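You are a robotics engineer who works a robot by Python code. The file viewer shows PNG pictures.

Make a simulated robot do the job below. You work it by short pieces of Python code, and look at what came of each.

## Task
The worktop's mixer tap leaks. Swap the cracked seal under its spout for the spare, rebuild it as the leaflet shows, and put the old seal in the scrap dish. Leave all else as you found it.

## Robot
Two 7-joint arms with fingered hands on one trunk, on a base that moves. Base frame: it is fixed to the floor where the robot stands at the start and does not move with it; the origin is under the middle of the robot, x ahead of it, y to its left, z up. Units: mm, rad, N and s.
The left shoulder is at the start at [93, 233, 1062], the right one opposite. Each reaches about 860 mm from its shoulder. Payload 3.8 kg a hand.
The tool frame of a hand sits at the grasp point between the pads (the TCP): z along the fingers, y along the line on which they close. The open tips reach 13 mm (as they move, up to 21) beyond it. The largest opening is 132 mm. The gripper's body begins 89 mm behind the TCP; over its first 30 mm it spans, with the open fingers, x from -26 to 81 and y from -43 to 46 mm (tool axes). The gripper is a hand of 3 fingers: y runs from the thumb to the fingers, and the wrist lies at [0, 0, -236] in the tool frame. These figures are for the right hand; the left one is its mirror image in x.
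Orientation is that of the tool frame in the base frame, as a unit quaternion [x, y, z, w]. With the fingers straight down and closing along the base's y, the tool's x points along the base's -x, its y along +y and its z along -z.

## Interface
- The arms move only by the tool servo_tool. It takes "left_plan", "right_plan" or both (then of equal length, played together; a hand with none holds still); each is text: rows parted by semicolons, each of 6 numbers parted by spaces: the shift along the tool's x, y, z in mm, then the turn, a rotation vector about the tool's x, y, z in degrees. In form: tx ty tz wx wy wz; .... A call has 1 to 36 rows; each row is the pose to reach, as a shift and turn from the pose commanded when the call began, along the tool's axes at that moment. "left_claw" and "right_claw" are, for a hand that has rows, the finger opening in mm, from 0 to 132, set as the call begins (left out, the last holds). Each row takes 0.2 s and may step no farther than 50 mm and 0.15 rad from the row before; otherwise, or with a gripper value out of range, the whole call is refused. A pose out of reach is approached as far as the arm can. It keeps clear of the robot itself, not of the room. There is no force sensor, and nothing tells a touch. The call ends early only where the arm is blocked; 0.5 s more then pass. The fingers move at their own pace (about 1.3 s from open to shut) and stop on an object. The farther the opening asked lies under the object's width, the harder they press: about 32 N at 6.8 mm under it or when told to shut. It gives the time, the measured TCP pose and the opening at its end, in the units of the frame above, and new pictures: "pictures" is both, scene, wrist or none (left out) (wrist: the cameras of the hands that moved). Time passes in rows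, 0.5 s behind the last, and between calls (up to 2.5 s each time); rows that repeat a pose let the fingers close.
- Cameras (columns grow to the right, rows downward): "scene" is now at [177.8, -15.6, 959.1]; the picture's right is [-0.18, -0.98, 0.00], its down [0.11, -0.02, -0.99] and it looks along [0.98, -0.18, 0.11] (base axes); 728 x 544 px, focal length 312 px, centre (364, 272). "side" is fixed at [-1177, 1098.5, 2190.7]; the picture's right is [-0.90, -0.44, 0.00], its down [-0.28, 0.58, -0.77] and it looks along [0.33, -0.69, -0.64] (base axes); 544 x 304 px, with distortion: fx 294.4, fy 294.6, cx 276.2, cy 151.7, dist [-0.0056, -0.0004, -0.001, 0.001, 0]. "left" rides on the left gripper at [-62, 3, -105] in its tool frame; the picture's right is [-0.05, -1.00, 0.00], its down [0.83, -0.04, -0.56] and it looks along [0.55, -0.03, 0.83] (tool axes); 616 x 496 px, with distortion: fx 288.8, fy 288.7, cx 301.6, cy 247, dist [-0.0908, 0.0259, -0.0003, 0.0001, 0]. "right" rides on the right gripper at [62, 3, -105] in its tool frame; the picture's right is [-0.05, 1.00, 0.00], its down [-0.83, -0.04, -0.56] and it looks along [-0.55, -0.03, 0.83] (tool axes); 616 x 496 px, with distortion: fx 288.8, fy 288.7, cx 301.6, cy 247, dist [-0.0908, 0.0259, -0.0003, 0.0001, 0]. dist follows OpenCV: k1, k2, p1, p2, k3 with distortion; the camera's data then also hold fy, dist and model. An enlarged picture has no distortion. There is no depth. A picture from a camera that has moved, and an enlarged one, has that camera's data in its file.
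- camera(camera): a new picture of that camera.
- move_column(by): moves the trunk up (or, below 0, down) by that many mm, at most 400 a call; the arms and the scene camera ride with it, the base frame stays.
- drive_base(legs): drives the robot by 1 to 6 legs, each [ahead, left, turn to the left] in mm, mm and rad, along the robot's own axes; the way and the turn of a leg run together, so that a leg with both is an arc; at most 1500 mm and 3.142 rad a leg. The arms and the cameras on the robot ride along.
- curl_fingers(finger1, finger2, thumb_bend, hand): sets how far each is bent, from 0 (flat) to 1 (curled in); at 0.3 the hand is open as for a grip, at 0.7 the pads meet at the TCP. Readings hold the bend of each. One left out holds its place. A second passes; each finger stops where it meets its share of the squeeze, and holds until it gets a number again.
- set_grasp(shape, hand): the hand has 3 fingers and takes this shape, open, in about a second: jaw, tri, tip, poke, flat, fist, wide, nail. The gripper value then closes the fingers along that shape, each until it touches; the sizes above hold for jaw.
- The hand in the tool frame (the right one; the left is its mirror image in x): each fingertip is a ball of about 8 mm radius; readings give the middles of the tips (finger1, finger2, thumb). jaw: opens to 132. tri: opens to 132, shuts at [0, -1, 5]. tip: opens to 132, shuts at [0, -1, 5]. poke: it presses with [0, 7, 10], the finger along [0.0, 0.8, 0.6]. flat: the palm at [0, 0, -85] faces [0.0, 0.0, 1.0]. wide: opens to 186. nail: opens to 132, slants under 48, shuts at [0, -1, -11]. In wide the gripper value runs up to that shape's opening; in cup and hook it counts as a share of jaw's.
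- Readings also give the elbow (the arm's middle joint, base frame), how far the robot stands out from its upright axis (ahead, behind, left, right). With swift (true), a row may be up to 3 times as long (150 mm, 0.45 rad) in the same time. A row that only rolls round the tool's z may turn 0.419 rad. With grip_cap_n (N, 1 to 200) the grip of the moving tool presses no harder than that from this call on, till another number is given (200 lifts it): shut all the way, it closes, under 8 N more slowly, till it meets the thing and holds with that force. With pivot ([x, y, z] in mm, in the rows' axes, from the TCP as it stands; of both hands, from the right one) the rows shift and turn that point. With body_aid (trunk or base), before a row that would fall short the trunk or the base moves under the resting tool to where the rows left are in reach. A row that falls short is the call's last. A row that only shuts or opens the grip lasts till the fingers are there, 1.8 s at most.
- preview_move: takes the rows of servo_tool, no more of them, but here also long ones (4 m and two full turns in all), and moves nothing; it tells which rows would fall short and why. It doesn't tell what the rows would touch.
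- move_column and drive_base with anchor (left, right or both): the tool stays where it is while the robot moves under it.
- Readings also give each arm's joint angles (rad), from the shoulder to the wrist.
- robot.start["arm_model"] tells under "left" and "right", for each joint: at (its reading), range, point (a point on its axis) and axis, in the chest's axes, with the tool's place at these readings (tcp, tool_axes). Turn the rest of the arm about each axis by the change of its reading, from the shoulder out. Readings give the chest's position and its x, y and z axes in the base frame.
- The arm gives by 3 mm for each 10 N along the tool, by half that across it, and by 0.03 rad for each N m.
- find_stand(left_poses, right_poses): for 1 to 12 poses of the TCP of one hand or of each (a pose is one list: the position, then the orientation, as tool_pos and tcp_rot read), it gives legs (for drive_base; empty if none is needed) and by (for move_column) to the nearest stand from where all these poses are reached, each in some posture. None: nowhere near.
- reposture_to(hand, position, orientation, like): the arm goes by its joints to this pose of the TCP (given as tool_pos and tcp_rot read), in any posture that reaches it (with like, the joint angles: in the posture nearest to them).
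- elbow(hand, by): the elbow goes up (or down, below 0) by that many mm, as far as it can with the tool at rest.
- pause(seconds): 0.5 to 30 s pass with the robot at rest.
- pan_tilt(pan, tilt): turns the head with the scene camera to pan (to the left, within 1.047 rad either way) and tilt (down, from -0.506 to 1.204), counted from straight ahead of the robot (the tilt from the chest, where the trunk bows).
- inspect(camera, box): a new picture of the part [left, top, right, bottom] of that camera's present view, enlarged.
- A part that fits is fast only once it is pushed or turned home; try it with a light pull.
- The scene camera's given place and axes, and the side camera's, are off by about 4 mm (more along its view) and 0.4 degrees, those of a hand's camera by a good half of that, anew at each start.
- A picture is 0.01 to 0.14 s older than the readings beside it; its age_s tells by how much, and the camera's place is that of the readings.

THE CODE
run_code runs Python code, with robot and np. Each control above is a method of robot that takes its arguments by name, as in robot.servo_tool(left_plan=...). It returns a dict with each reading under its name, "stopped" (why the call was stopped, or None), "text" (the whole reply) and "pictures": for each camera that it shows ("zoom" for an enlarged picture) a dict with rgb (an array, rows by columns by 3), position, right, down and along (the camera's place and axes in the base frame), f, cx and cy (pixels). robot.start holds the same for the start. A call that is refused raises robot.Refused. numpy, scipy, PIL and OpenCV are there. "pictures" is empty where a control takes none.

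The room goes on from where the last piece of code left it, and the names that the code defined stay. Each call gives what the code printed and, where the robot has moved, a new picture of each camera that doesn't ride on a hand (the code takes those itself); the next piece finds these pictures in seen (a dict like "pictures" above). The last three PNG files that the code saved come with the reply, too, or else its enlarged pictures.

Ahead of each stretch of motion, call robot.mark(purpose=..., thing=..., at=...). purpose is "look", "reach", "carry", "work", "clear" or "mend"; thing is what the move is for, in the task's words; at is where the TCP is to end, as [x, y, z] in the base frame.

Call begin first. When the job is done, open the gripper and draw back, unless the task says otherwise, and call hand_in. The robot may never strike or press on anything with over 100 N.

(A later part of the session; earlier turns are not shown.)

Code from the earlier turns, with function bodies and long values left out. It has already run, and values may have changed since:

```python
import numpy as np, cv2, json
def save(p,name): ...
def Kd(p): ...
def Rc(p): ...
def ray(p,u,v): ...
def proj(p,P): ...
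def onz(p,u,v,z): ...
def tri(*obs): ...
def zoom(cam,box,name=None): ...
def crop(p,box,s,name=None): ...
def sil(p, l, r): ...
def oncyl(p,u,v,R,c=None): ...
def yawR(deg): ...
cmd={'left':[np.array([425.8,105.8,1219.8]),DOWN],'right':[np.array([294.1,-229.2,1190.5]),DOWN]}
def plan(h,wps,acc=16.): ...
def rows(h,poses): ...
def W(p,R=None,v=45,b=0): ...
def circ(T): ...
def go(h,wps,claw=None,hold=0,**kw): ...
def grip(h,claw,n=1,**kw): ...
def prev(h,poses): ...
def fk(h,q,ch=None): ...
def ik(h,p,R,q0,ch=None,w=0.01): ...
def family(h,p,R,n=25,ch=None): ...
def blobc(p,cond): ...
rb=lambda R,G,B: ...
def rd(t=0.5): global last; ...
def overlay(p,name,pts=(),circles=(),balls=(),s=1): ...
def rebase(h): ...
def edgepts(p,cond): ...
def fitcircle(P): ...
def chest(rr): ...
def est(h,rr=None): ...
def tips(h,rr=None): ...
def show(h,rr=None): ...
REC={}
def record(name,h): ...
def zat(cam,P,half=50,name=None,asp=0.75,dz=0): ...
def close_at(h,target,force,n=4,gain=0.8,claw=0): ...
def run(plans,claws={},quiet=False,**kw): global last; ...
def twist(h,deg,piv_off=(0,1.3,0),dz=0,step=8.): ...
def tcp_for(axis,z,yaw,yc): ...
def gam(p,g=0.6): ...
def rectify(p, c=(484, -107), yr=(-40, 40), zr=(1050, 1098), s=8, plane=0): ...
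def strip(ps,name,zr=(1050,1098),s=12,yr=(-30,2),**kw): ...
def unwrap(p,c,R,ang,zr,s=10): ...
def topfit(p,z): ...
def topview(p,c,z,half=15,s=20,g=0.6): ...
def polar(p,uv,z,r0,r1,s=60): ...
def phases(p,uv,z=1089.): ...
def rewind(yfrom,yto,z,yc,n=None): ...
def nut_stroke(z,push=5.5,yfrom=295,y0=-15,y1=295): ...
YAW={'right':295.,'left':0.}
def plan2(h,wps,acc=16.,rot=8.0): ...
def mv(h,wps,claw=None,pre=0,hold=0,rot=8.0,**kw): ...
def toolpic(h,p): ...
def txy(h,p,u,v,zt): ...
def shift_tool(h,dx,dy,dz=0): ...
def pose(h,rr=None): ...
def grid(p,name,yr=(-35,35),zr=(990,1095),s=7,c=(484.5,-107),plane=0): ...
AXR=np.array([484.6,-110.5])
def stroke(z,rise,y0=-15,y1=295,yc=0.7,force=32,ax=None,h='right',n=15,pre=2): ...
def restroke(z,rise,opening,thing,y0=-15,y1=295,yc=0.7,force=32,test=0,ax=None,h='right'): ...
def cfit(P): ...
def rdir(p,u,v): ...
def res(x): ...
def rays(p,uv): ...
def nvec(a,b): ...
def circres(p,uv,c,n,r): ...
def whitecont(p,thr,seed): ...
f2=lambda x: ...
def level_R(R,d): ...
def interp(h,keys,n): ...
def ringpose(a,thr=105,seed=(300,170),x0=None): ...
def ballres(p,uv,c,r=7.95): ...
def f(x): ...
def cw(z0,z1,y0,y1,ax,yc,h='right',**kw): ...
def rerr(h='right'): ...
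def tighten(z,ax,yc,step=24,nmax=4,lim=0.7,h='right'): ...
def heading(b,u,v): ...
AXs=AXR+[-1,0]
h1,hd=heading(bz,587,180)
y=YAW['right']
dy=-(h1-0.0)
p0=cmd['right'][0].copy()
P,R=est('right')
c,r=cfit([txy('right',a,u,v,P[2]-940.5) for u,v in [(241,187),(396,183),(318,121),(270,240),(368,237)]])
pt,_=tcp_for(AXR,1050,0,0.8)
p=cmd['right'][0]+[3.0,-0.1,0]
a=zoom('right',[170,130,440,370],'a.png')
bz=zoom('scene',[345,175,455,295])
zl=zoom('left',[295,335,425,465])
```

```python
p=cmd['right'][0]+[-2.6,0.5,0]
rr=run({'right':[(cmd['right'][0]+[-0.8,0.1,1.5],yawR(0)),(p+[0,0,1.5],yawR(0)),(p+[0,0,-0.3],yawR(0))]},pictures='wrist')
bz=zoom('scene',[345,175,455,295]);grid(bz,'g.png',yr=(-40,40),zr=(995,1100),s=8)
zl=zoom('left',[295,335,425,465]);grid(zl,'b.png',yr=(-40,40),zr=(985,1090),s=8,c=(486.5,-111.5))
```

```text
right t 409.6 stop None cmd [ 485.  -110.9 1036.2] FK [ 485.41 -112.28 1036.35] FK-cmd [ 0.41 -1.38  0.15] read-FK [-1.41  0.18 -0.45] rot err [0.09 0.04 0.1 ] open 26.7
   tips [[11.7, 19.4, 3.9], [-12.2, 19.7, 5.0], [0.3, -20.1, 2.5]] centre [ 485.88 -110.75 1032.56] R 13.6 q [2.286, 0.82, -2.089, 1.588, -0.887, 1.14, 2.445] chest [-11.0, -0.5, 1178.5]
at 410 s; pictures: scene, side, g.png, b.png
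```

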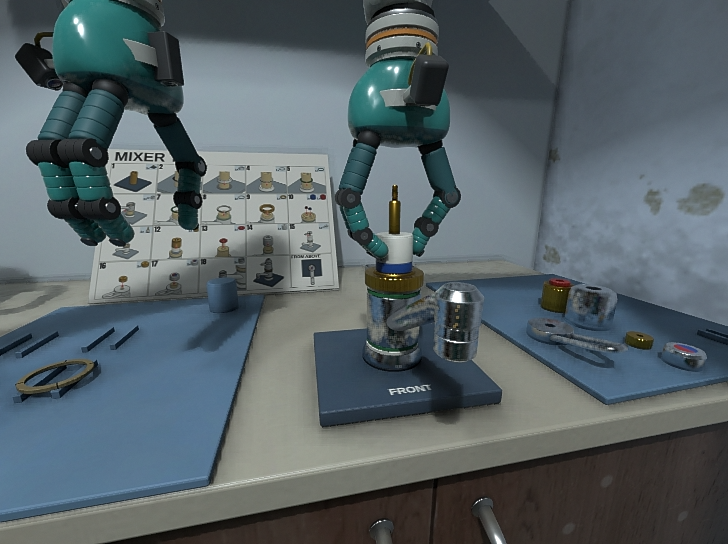

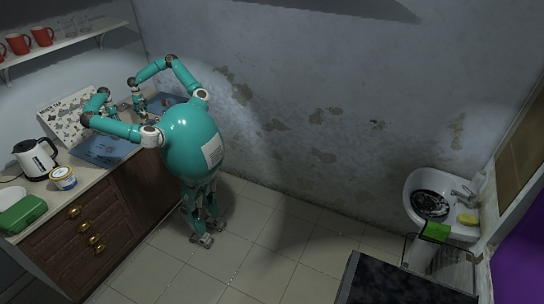

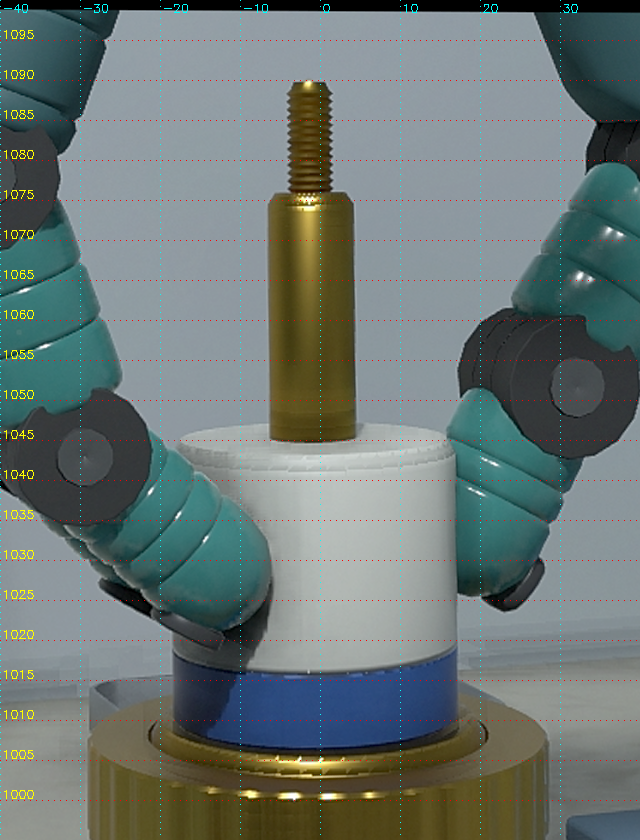

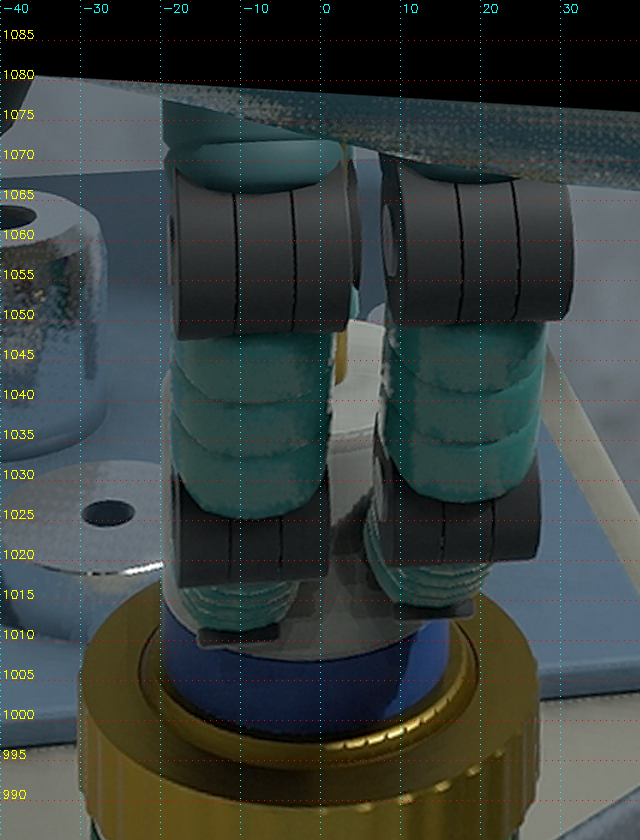

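```python
p=cmd['right'][0]+[0,-0.3,0]
rr=run({'right':[(p+[0,0,-2.2],yawR(0))]})
robot.mark(purpose='reach',thing='brass sleeve with red ring',at=[586,-410,936])
print(REC['sleeve_off']['cmd'],REC['sleeve_off']['fk'],REC['sleeve_on']['cmd'],REC['sleeve_on']['fk'])
rr=mv('right',[(p+[0,0,0.5],0,3,0),(p+[0,0,88],0,35,14),((520,-220,1115),0,45,50),((586,-410,1030),0,45,40),((586,-410,972),0,30,0)],claw=52,pre=1,pictures='wrist')
a=zoom('right',[170,100,440,340],'a.png');bz=zoom('scene',[345,175,455,295]);grid(bz,'g.png',yr=(-40,40),zr=(995,1100),s=8)
zl=zoom('left',[295,335,425,465]);grid(zl,'b.png',yr=(-40,40),zr=(985,1090),s=8,c=(486.5,-111.5))
```

```text
right t 410.2 stop None cmd [ 485.  -111.2 1034. ] FK [ 485.11 -112.17 1036.84] FK-cmd [ 0.11 -0.97  2.84] read-FK [-1.61 -0.13 -1.04] rot err [ 0.23 -0.07 -0.04] open 23.5
   tips [[12.2, 17.9, 5.8], [-12.2, 19.7, 5.0], [1.0, -20.1, 4.6]] centre [ 486.41 -110.92 1031.73] R 13.5 q [2.286, 0.822, -2.089, 1.592, -0.888, 1.136, 2.449] chest [-11.0, -0.6, 1179.0]
[ 586.  -410.   936.2] [ 585.72 -408.58  935.99] [ 483.33 -110.38 1044.2 ] [ 483.66 -110.16 1043.95]
right t 414.7 stop None cmd [ 586. -410.  972.] FK [ 586.9  -410.94  973.04] FK-cmd [ 0.9  -0.94  1.04] read-FK [-0.7   0.74 -0.94] rot err [ 0.09 -0.   -0.02] open 50.8
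   tips [[11.3, 32.3, 4.7], [-11.7, 34.0, 5.8], [-0.3, -36.4, 3.8]] centre [ 589.6  -411.6   968.29] R 27.8 q [1.883, 1.038, -2.114, 0.92, -0.894, 1.278, 1.632] chest [-10.6, -0.5, 1178.9]
at 415 s; pictures: scene, side, a.png, g.png, b.png
```

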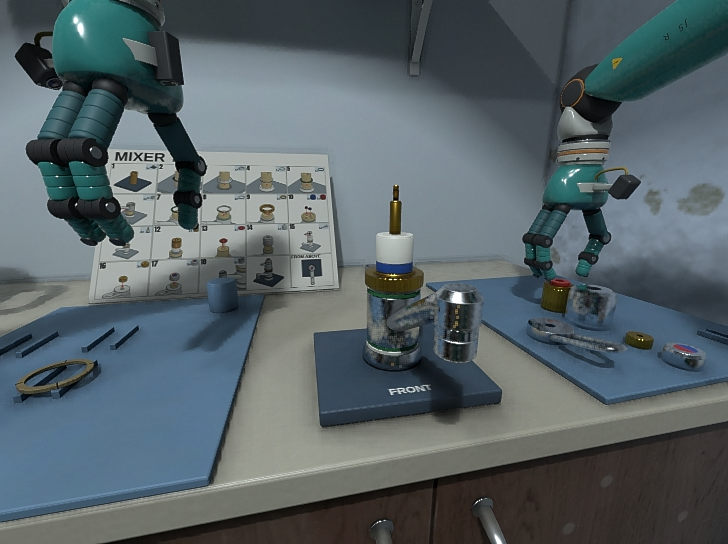

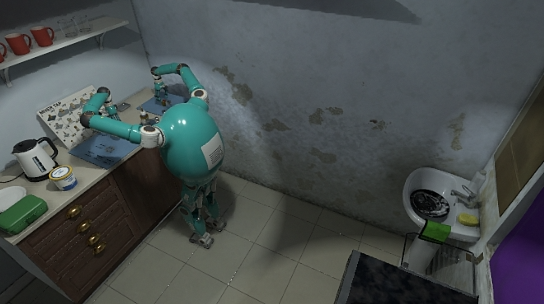

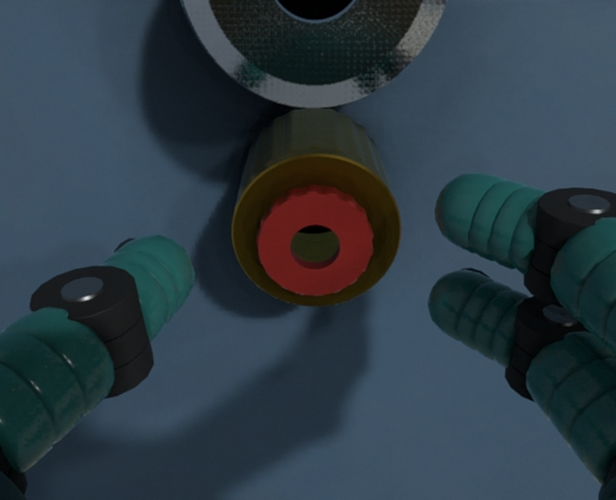

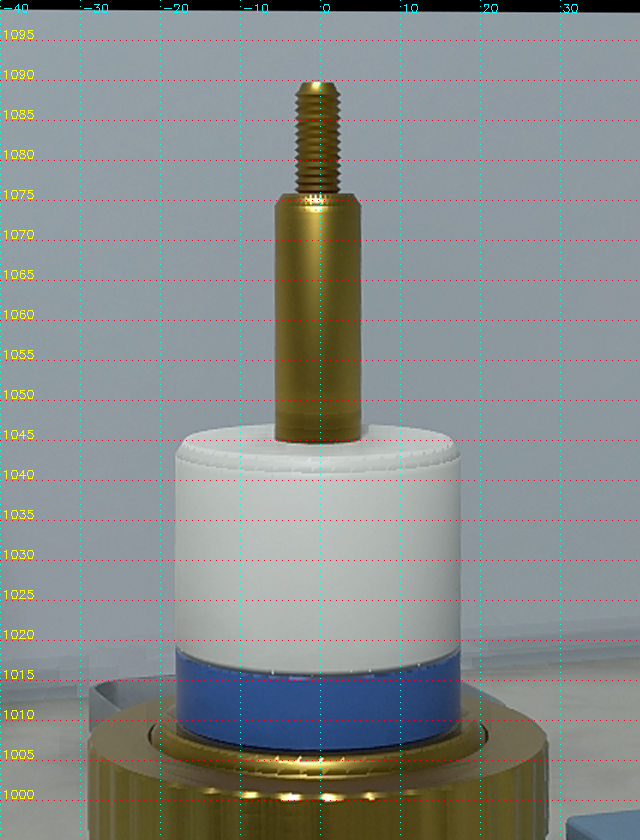

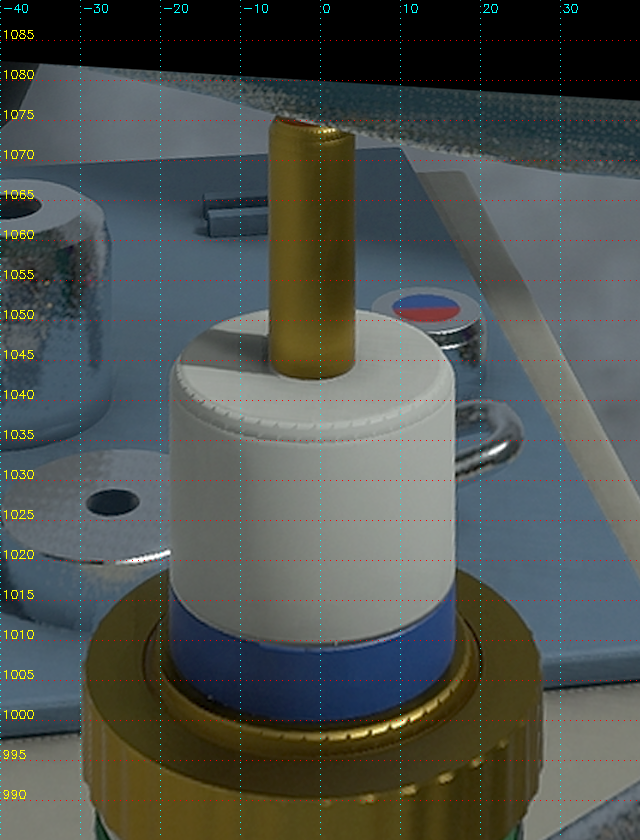

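```python
P,R=est('right')
c,r=cfit([txy('right',a,u,v,P[2]-947.2) for u,v in [(232,228),(401,228),(316,154),(318,305)]]);print(c,r)
c2,r2=cfit([txy('right',a,u,v,P[2]-952.4) for u,v in [(258,243),(373,243),(315,191),(315,296)]]);print(c2,r2)
c3,r3=cfit([txy('right',a,u,v,P[2]-952.4) for u,v in [(290,245),(340,245),(315,224),(315,268)]]);print(c3,r3)
p=shift_tool('right',c[0],c[1]-0.7);p[2]=935.6
rr=mv('right',[(p,0,14,0)])
rr=run({'right':[(p,yawR(0))]},{'right':0},grip_cap_n=14,pictures='wrist')
a=zoom('right',[170,130,440,370],'a.png')
zoom('scene',[190,222,250,267],'b.png')
```

```text
[-2.35  1.57] 20.973913528990643
[-2.69  1.22] 14.13392401270729
[-2.69  1.11] 6.0469840604975005
right t 416.0 stop None cmd [ 588.35 -409.13  935.6 ] FK [ 588.11 -410.27  936.85] FK-cmd [-0.24 -1.14  1.25] read-FK [ 0.39  0.57 -1.15] rot err [0.14 0.14 0.02] open 50.8
   tips [[11.3, 32.3, 4.7], [-11.7, 34.0, 5.8], [-0.3, -36.4, 3.8]] centre [ 590.8  -410.92  932.11] R 27.8 q [1.815, 1.012, -2.105, 0.906, -0.894, 1.222, 1.628] chest [-10.5, -0.5, 1178.9]
right t 417.4 stop None cmd [ 588.35 -409.13  935.6 ] FK [ 588.54 -410.24  936.63] FK-cmd [ 0.19 -1.11  1.03] read-FK [ 0.06  0.54 -1.43] rot err [0.15 0.03 0.02] open 33.6
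   tips [[11.8, 24.6, 4.5], [-11.7, 24.9, 4.2], [0.3, -25.4, 4.3]] centre [ 588.78 -409.18  932.32] R 18.5 q [1.815, 1.012, -2.105, 0.906, -0.894, 1.22, 1.628] chest [-10.5, -0.5, 1178.8]
at 417 s; pictures: scene, side, a.png, b.png
```

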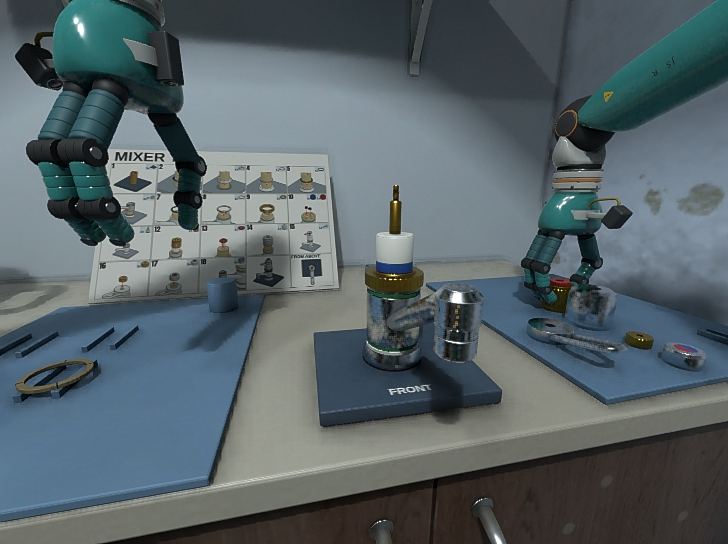

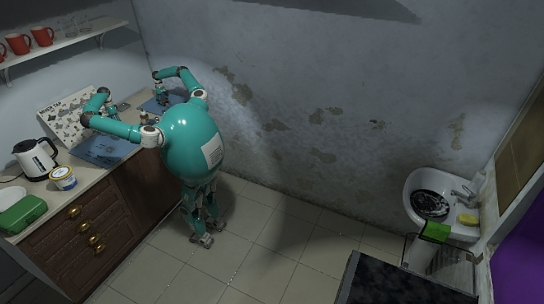

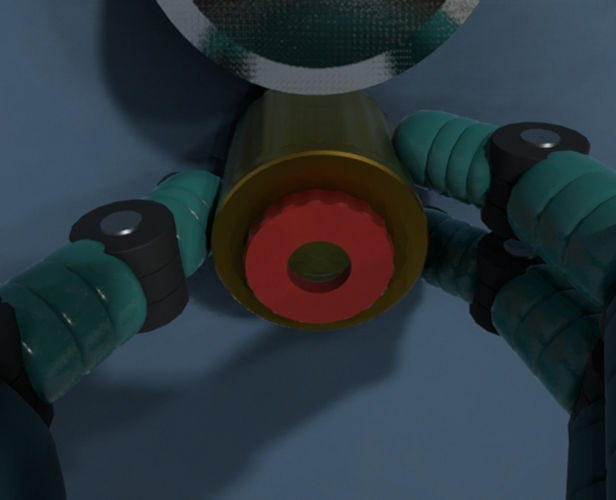

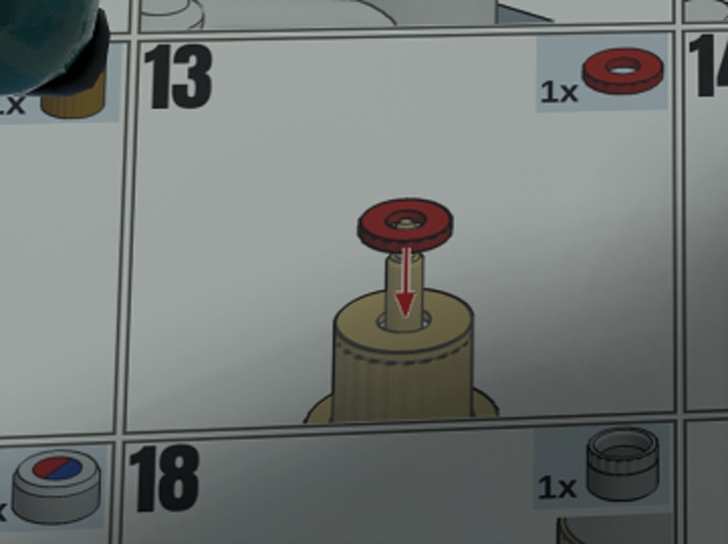

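```python
robot.mark(purpose='carry',thing='brass sleeve with red ring',at=[AXR[0],AXR[1],1044])
p=cmd['right'][0].copy()
pt,_=tcp_for(AXR+[0.6,-0.6],1088,140,0.9)
wps=[(p+[0,0,75],4,25,25),((520,-230,1135),95,45,50),(pt+[0,0,48],136,35,10),(pt,140,18,0)]
ps,_=plan2('right',wps);print(len(ps));prev('right',ps)
rr=mv('right',wps,pictures='wrist')
a=zoom('right',[170,130,440,370],'a.png');bz=zoom('scene',[335,155,465,295]);grid(bz,'g.png',yr=(-40,40),zr=(1000,1115),s=8)
zl=zoom('left',[295,335,425,465]);grid(zl,'b.png',yr=(-40,40),zr=(985,1090),s=8,c=(486.5,-111.5))
```

```text
24
right every row is in reach
right fingertips at the last pose, as now bent (base frame): [[479.0, -137.0, 1083.0], [460.0, -122.0, 1083.0], [502.0, -91.0, 1084.0]]
right t 422.7 stop None cmd [ 485.78 -110.41 1088.  ] FK [ 486.18 -111.94 1086.76] FK-cmd [ 0.4  -1.53 -1.24] read-FK [ 0.32  1.04 -1.46] rot err [ 0.18 -0.07  0.04] open 33.6
   tips [[11.8, 24.6, 4.5], [-11.7, 24.9, 4.2], [0.3, -25.4, 4.3]] centre [ 485.32 -112.57 1082.4 ] R 18.5 q [2.135, 0.899, -1.728, 1.532, -1.059, 1.421, 0.089] chest [-12.7, -0.3, 1179.1]
at 423 s; pictures: scene, side, a.png, g.png, b.png
```

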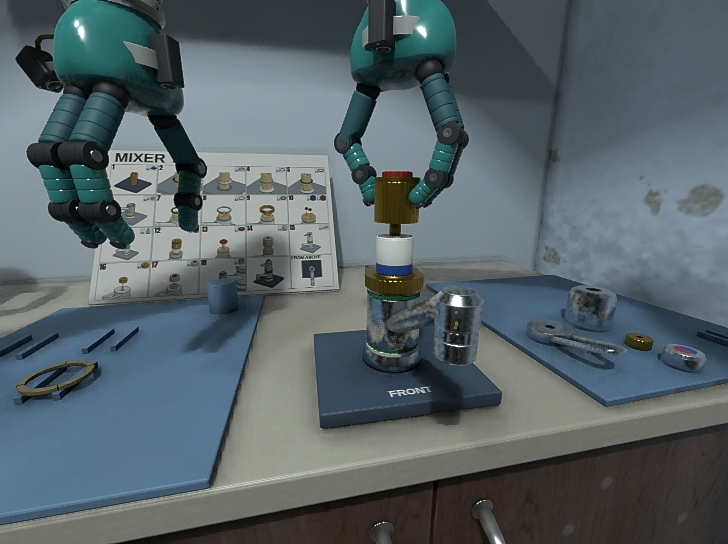

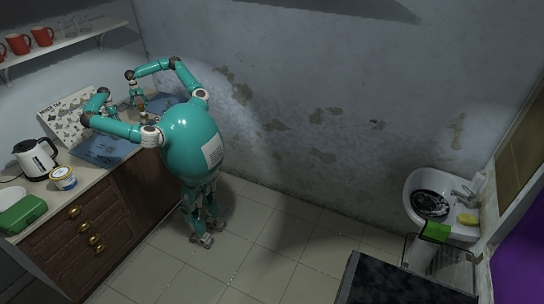

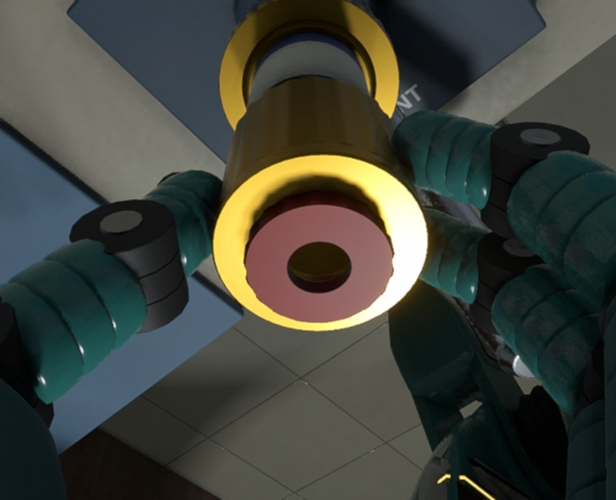

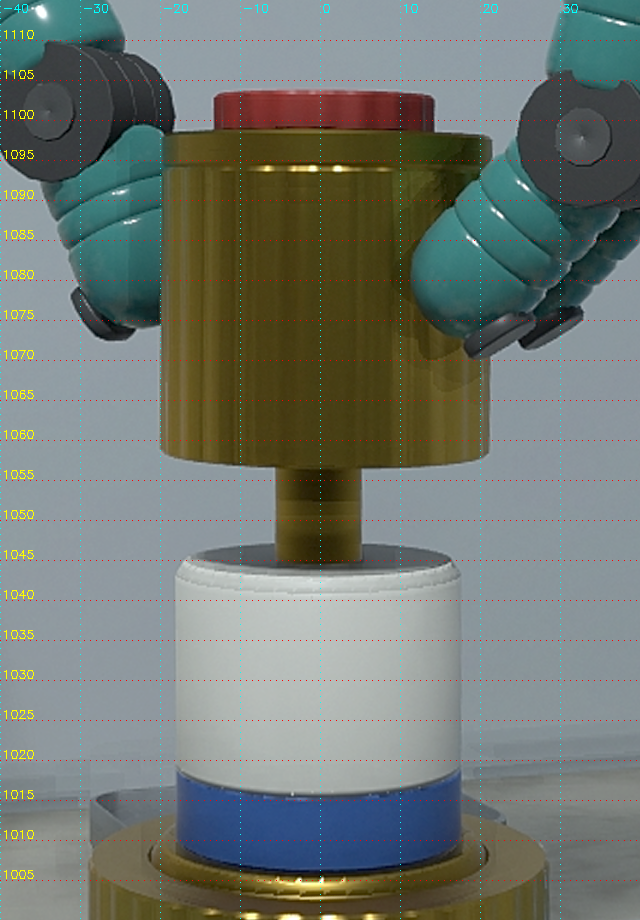

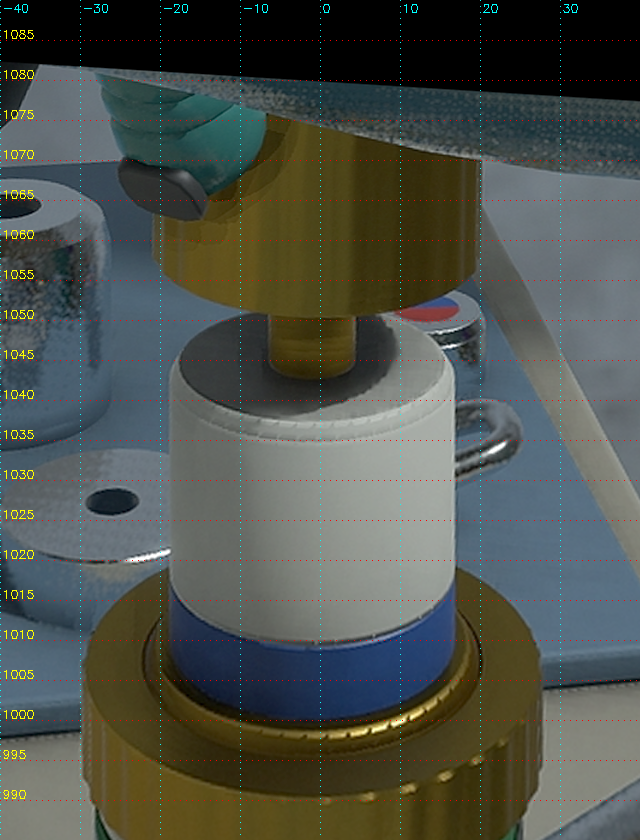

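```python
AXc=AXR+[1.1,0.1]
rr=mv('right',[(tcp_for(AXc,1084,140,0.9)[0],140,4,0),(tcp_for(AXc,1062,140,0.9)[0],140,4,0),(tcp_for(AXc,1050,140,0.9)[0],140,6,0),(tcp_for(AXc,1043.2,140,0.9)[0],140,4,0)],pictures='wrist')
a=zoom('right',[170,130,440,370],'a.png');b0=zoom('scene',[335,175,465,302]);grid(b0,'g.png',yr=(-40,40),zr=(995,1100),s=8)
```

```text
right t 425.3 stop None cmd [ 486.28 -109.71 1043.2 ] FK [ 486.71 -111.02 1042.46] FK-cmd [ 0.43 -1.31 -0.74] read-FK [0.29 0.02 0.34] rot err [0.17 0.   0.02] open 33.6
   tips [[11.8, 24.6, 4.5], [-11.7, 24.9, 4.2], [0.3, -25.4, 4.3]] centre [ 485.84 -111.65 1038.11] R 18.5 q [2.07, 0.885, -1.749, 1.574, -1.114, 1.34, 0.12] chest [-12.6, -0.4, 1179.1]
at 425 s; pictures: scene, side, a.png, g.png
```

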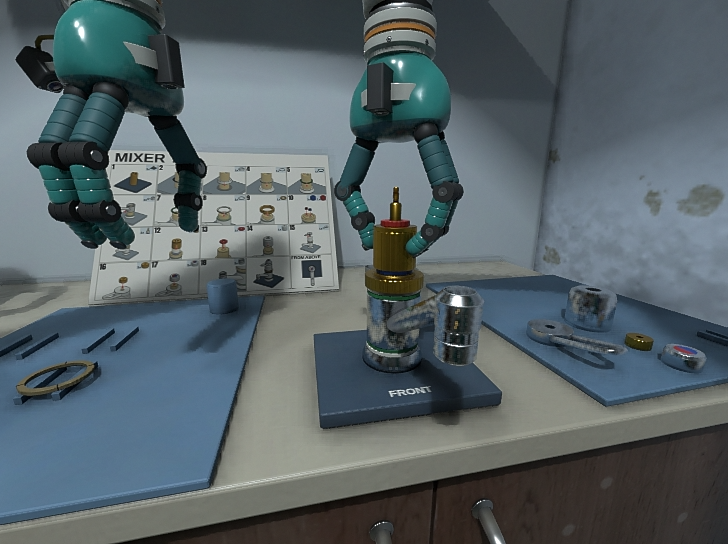

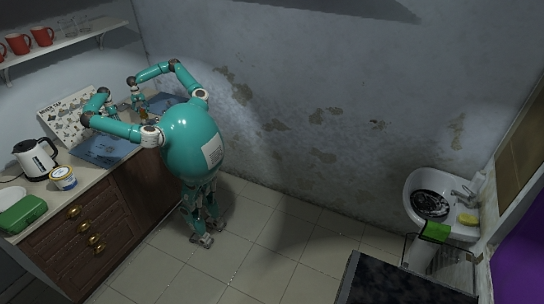

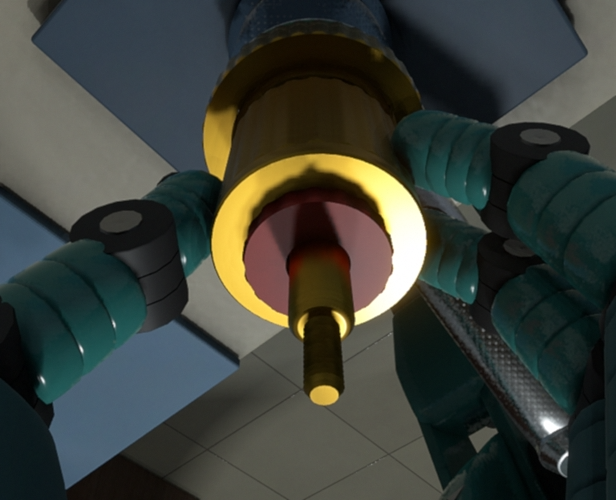

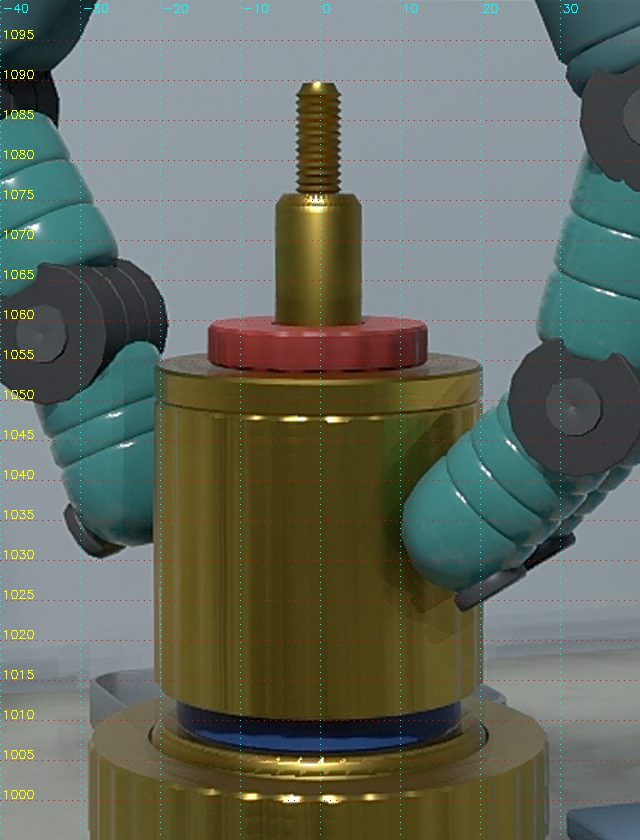

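```python
robot.mark(purpose='work',thing='brass sleeve',at=[AXR[0],AXR[1],1040])
AXc=AXR+[0.6,0.1]
rr=cw(1041.8,1041.2,140,-10,AXc,0.9,grip_cap_n=20)
b1=zoom('scene',[335,175,465,302])
restroke(1041.5,-1.3,48,'brass sleeve',y0=295,y1=-10,force=22,yc=0.9,ax=AXc)
b2=zoom('scene',[335,175,465,302],'c.png')
strip([b0,b1,b2],'s.png',zr=(1000,1095),s=8,yr=(-24,24))
```

```text
right t 427.2 stop None cmd [ 485.04 -111.29 1041.2 ] FK [ 484.44 -110.64 1041.42] FK-cmd [-0.6   0.64  0.22] read-FK [ 1.06 -0.06  0.38] rot err [-0.08  0.02  0.16] open 33.0
   tips [[11.4, 23.7, 4.4], [-11.9, 24.8, 4.4], [0.3, -25.4, 4.3]] centre [ 485.91 -110.11 1037.05] R 18.2 q [2.361, 0.773, -2.204, 1.578, -0.778, 1.089, 2.553] chest [-12.2, -0.2, 1178.6]
right t 436.5 stop None cmd [ 485.04 -111.29 1040.2 ] FK [ 483.74 -111.31 1039.74] FK-cmd [-1.31 -0.03 -0.46] read-FK [ 0.46 -0.19  0.46] rot err [-0.08 -0.06 -0.02] open 33.1
   tips [[12.1, 22.6, 4.9], [-11.7, 25.1, 5.1], [-0.8, -24.3, 4.8]] centre [ 486.11 -110.42 1034.79] R 17.6 q [2.361, 0.782, -2.196, 1.588, -0.792, 1.089, 2.567] chest [-11.6, -0.1, 1177.9]
at 436 s; pictures: scene, side, c.png, s.png
```

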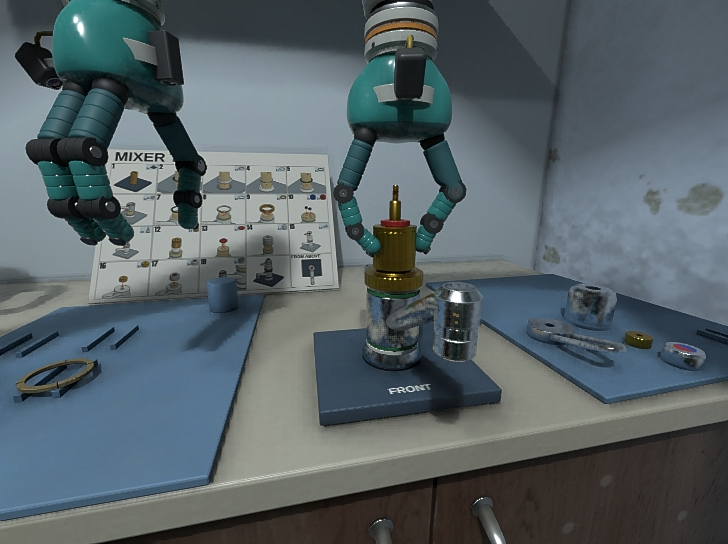

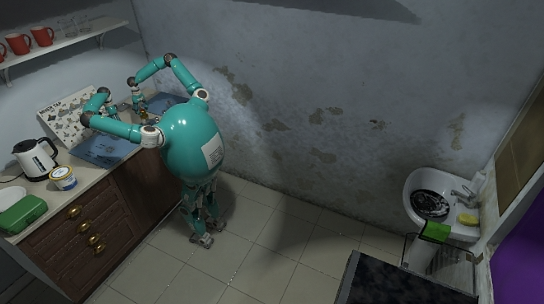

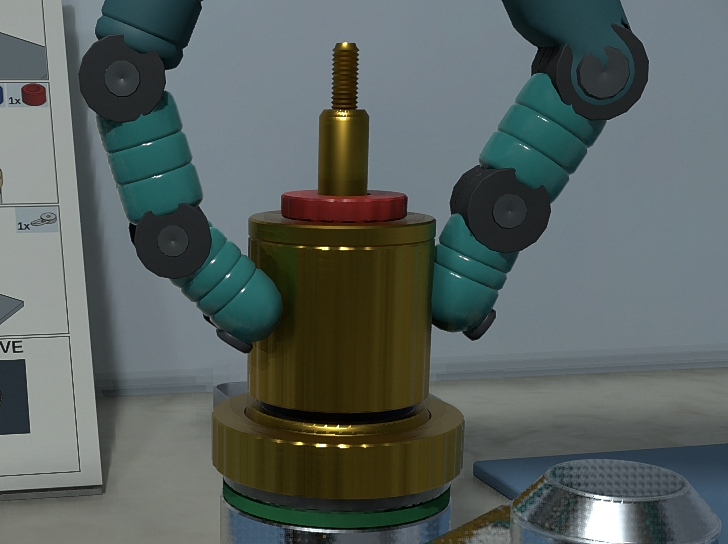

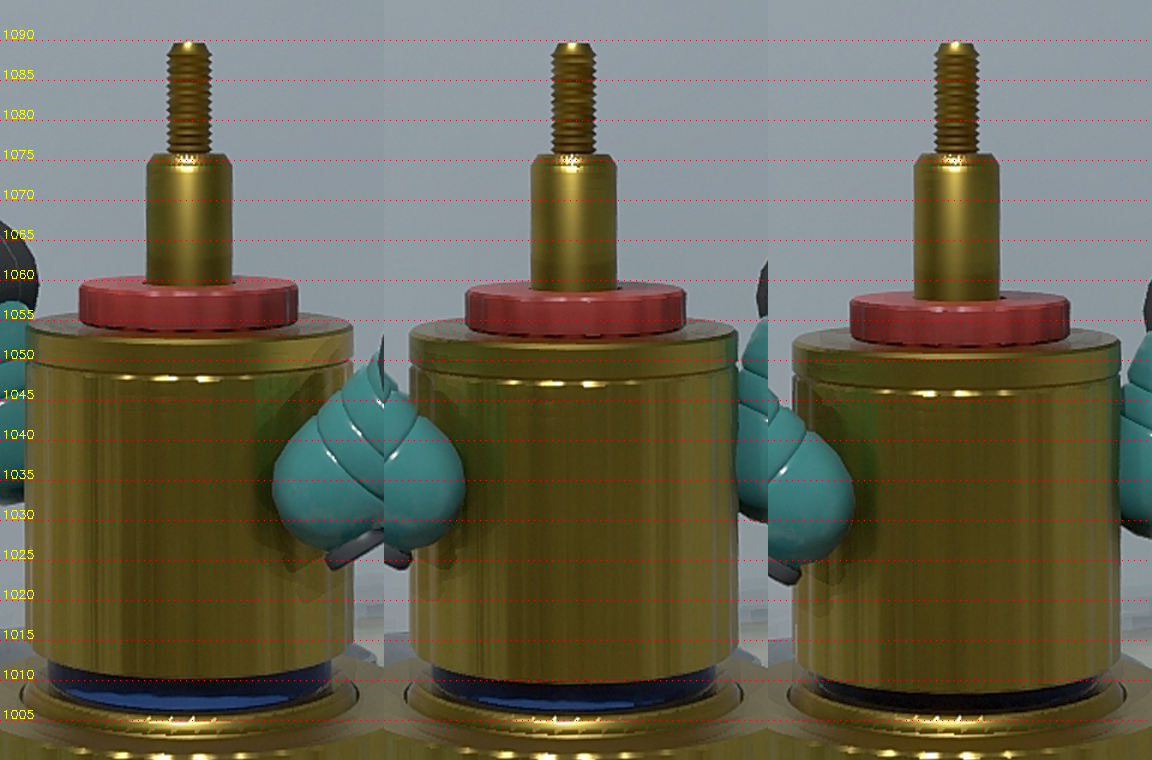

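```python
restroke(1040.4,-1.3,48,'brass sleeve',y0=295,y1=-10,force=22,yc=0.9,ax=AXc)
b3=zoom('scene',[335,175,465,302]);print('lag',rerr())
restroke(1039.6,-0.6,48,'brass sleeve',y0=270,y1=120,force=40,yc=0.9,ax=AXc);print('lag',rerr())
if rerr()<0.7: tighten(1038.9,AXc,0.9,step=24,nmax=5)
b4=zoom('scene',[335,175,465,302],'c.png')
ref=[k for k in REC if 'img' in REC[k]];print(ref)
strip([b2,b3,b4],'s.png',zr=(1000,1095),s=8,yr=(-24,24))
```

```text
right t 445.7 stop None cmd [ 485.04 -111.29 1039.1 ] FK [ 485.05 -111.28 1039.12] FK-cmd [0.   0.   0.02] read-FK [ 1.05 -0.02  0.18] rot err [ 0.15 -0.05 -0.09] open 33.9
   tips [[11.8, 24.3, 5.2], [-11.5, 24.3, 5.4], [0.3, -24.9, 3.7]] centre [ 485.09 -110.18 1034.38] R 18.0 q [2.325, 0.784, -2.173, 1.576, -0.81, 1.096, 2.571] chest [-13.6, 0.4, 1180.2]
lag -0.08716042722469308
right t 453.9 stop None cmd [ 485.98 -109.95 1039.  ] FK [ 487.39 -110.57 1038.97] FK-cmd [ 1.41 -0.62 -0.03] read-FK [ 0.31 -0.43 -0.57] rot err [-0.17 -0.28 -0.25] open 33.0
   tips [[12.1, 24.9, 4.7], [-11.8, 24.8, 4.8], [0.0, -24.3, 4.4]] centre [ 486.04 -111.66 1034.31] R 18.0 q [2.091, 0.88, -1.784, 1.581, -1.105, 1.316, 0.473] chest [-11.8, 0.3, 1178.9]
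lag -0.2509182788515129
yaw 96 lag -0.45 FK-cmd [ 0.8  -0.95 -0.05] open 33.0 None [[12.1, 24.9, 4.7], [-11.8, 24.8, 4.8], [0.0, -24.3, 4.4]]
yaw 72 lag -0.24 FK-cmd [ 0.58 -0.92 -0.17] open 33.0 None [[12.1, 24.9, 4.7], [-11.8, 24.8, 4.8], [0.0, -24.3, 4.4]]
yaw 48 lag -0.40 FK-cmd [ 0.64 -1.68 -0.22] open 33.0 None [[12.1, 24.9, 4.7], [-11.8, 24.8, 4.8], [0.0, -24.3, 4.4]]
yaw 24 lag -0.12 FK-cmd [-0.06 -1.63 -0.88] open 33.0 None [[12.1, 24.9, 4.7], [-11.8, 24.8, 4.8], [0.0, -24.3, 4.4]]
yaw 0 lag -0.20 FK-cmd [ 0.17 -1.35 -0.77] open 33.0 None [[12.1, 24.9, 4.7], [-11.8, 24.8, 4.8], [-0.2, -25.0, 4.3]]
['nut_on', 'lever_on', 'nut_off', 'lever_off', 'dome_on', 'dome_off', 'sleeve_off', 'cart_on', 'cart_off', 'ring_free', 'ring_off', 'ring_rest', 'spout_on', 'spout_up', 'old_up', 'old_rest']
at 459 s; pictures: scene, side, c.png, s.png
```

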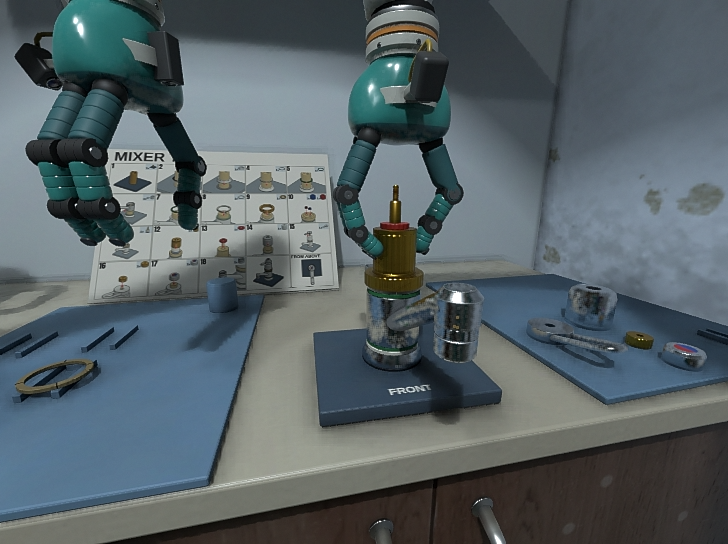

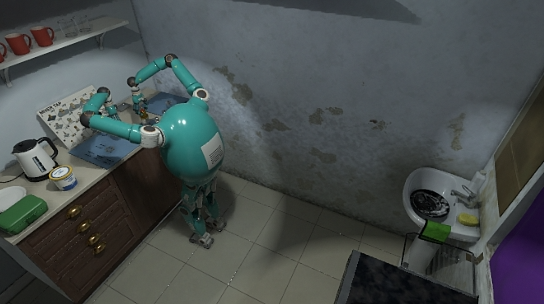

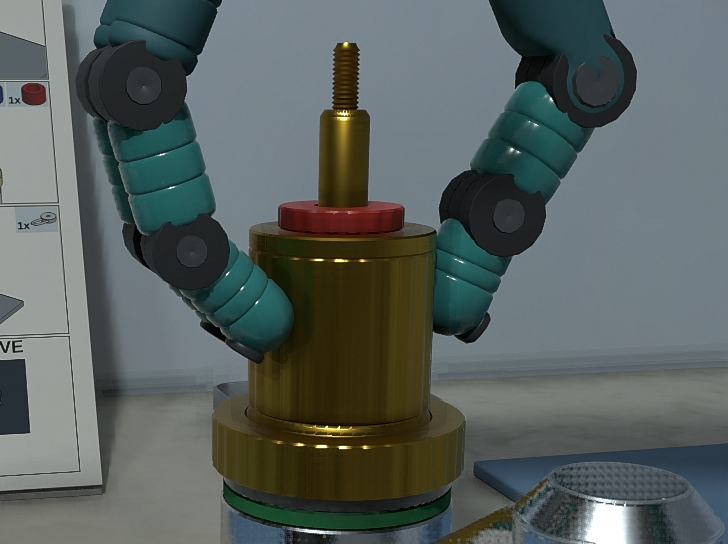

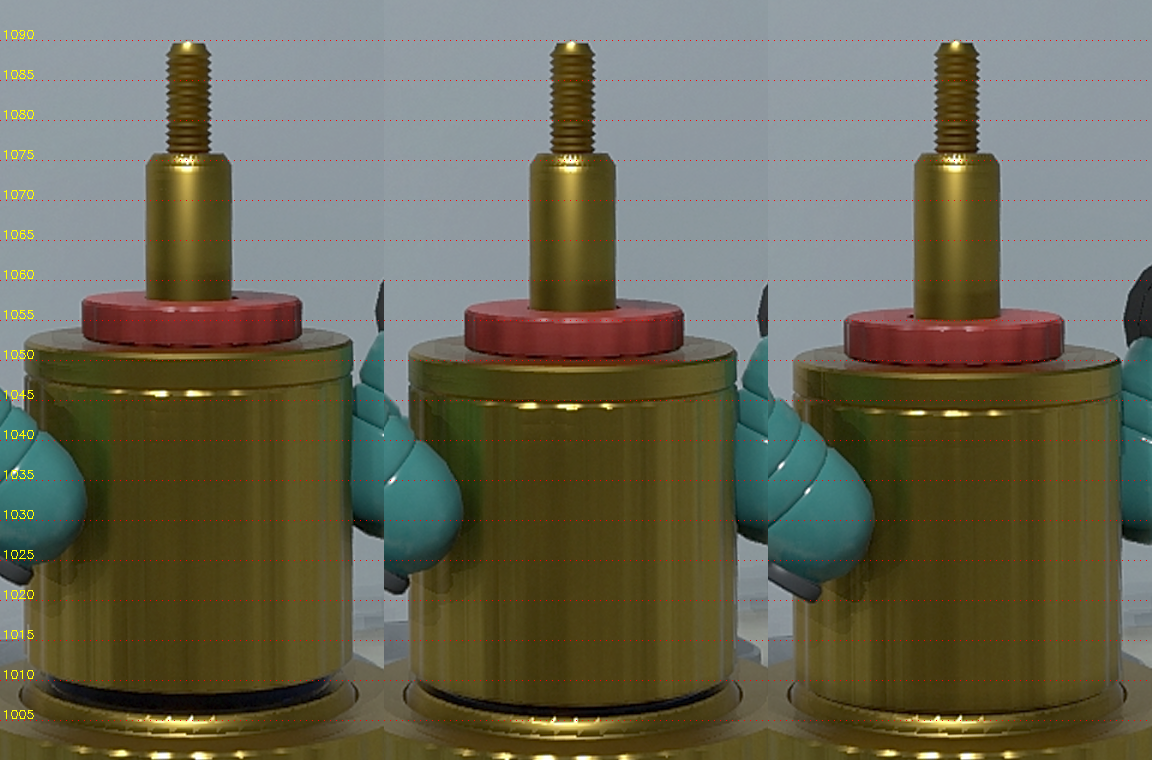

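```python
restroke(1039.0,-0.05,48,'brass sleeve',y0=135,y1=105,force=40,yc=0.9,ax=AXc);print('lag',rerr())
if rerr()<0.6: tighten(1038.9,AXc,0.9,step=22,nmax=5,lim=0.6)
b5=zoom('scene',[335,175,465,302],'c.png')
strip([b4,b5],'s.png',zr=(1000,1095),s=8,yr=(-30,30))
```

```text
right t 464.2 stop None cmd [ 486.07 -110.17 1038.95] FK [ 485.33 -108.66 1038.83] FK-cmd [-0.74  1.51 -0.12] read-FK [ 0.87  0.96 -1.33] rot err [0.17 0.14 0.29] open 33.8
   tips [[11.4, 25.1, 4.5], [-12.0, 22.0, 5.3], [0.4, -24.7, 4.1]] centre [ 485.15 -111.49 1034.2 ] R 17.7 q [2.114, 0.878, -1.812, 1.583, -1.077, 1.299, 0.716] chest [-11.6, 0.5, 1178.4]
lag 0.2858324582154141
yaw 83 lag 0.52 FK-cmd [-0.27  0.54 -0.51] open 33.2 None [[12.3, 24.0, 4.1], [-12.3, 22.7, 4.0], [0.4, -24.7, 4.1]]
yaw 61 lag 0.40 FK-cmd [-1.14 -3.18  0.54] open 32.9 None [[12.6, 21.9, 5.1], [-12.0, 24.6, 4.8], [0.5, -25.5, 3.0]]
yaw 39 lag 0.62 FK-cmd [-5.53 -5.94 -0.62] open 32.1 None [[11.3, 17.3, 3.9], [-11.5, 27.6, 4.5], [0.0, -23.0, 2.4]]
at 467 s; pictures: scene, side, c.png, s.png
```

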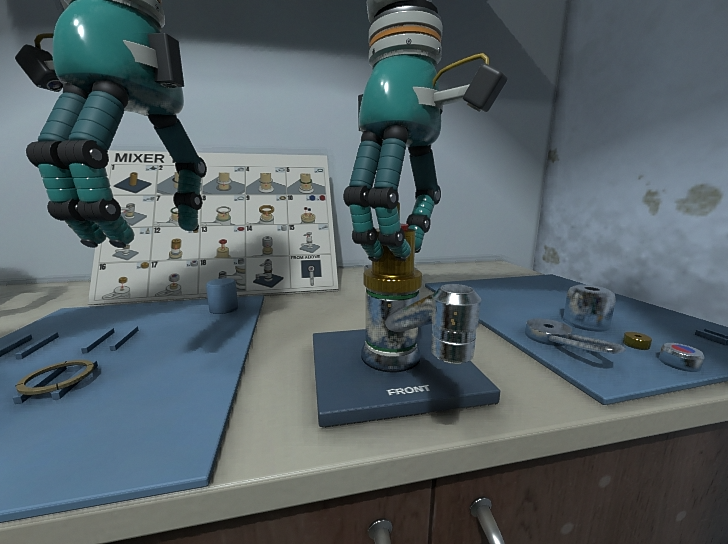

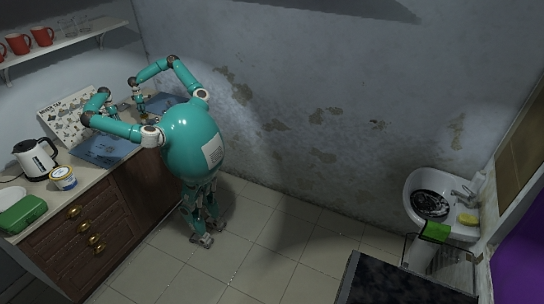

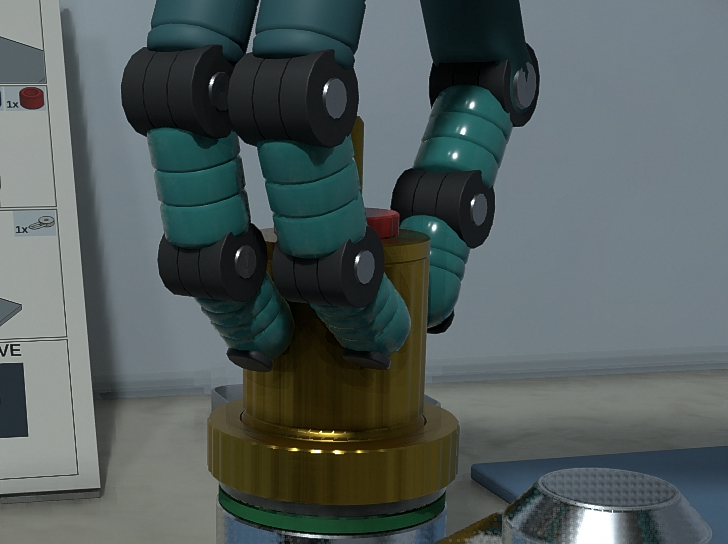

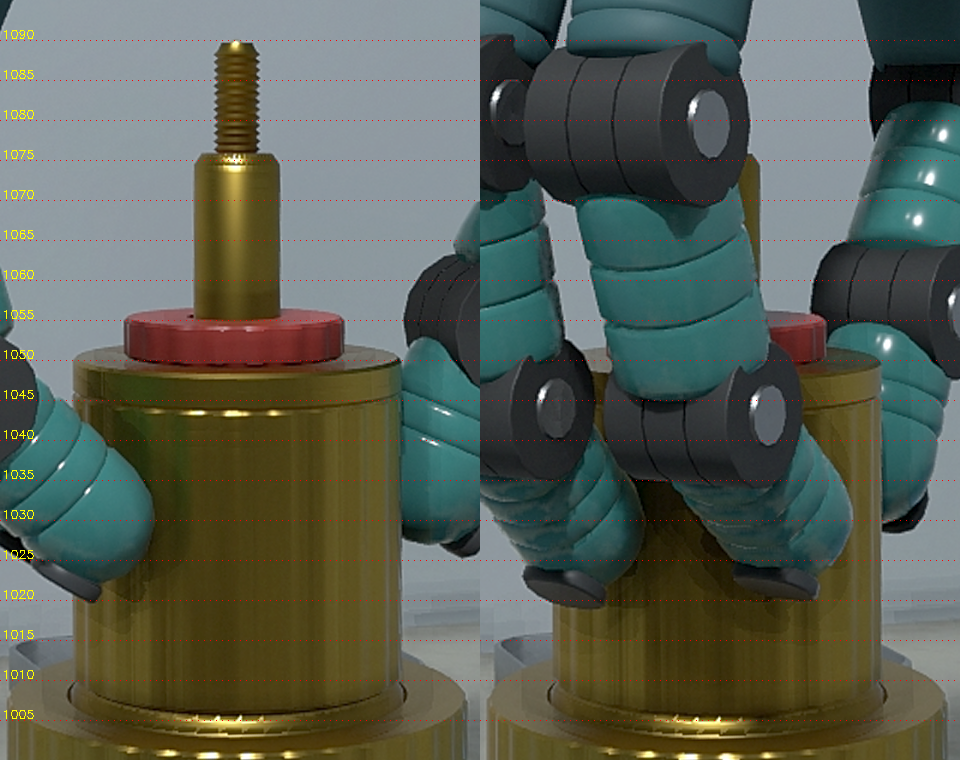

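```python
robot.mark(purpose='reach',thing='chrome dome',at=[528,-412,940])
print(REC['dome_off']['cmd'],REC['dome_off']['fk'],REC['dome_on']['cmd'],REC['dome_on']['fk'])
p=cmd['right'][0].copy()
rr=mv('right',[(p+[0,0,84],33,35,14),((505,-230,1115),12,45,50),((528,-411,1040),0,45,40),((528,-411,980),0,30,0)],claw=66,pre=2,pictures='wrist')
a=zoom('right',[170,100,440,340],'a.png');b6=zoom('scene',[335,175,465,302],'c.png');strip([b4,b6],'s.png',zr=(1000,1095),s=8,yr=(-30,30))
```

```text
[ 528.  -412.   938.3] [ 526.8  -408.07  940.39] [ 483.2  -110.36 1044.  ] [ 483.9  -112.07 1043.  ]
right t 471.3 stop None cmd [ 528. -411.  980.] FK [ 528.   -412.61  980.24] FK-cmd [ 0.   -1.61  0.24] read-FK [-0.    0.41  0.36] rot err [ 0.06 -0.05 -0.01] open 66.2
   tips [[11.8, 41.5, 4.2], [-12.4, 41.1, 5.6], [0.0, -42.9, 3.8]] centre [ 527.63 -412.54  975.72] R 35.0 q [2.012, 1.255, -2.154, 1.314, -1.012, 1.203, 1.794] chest [-10.6, -0.7, 1176.7]
at 471 s; pictures: scene, side, a.png, c.png, s.png
```

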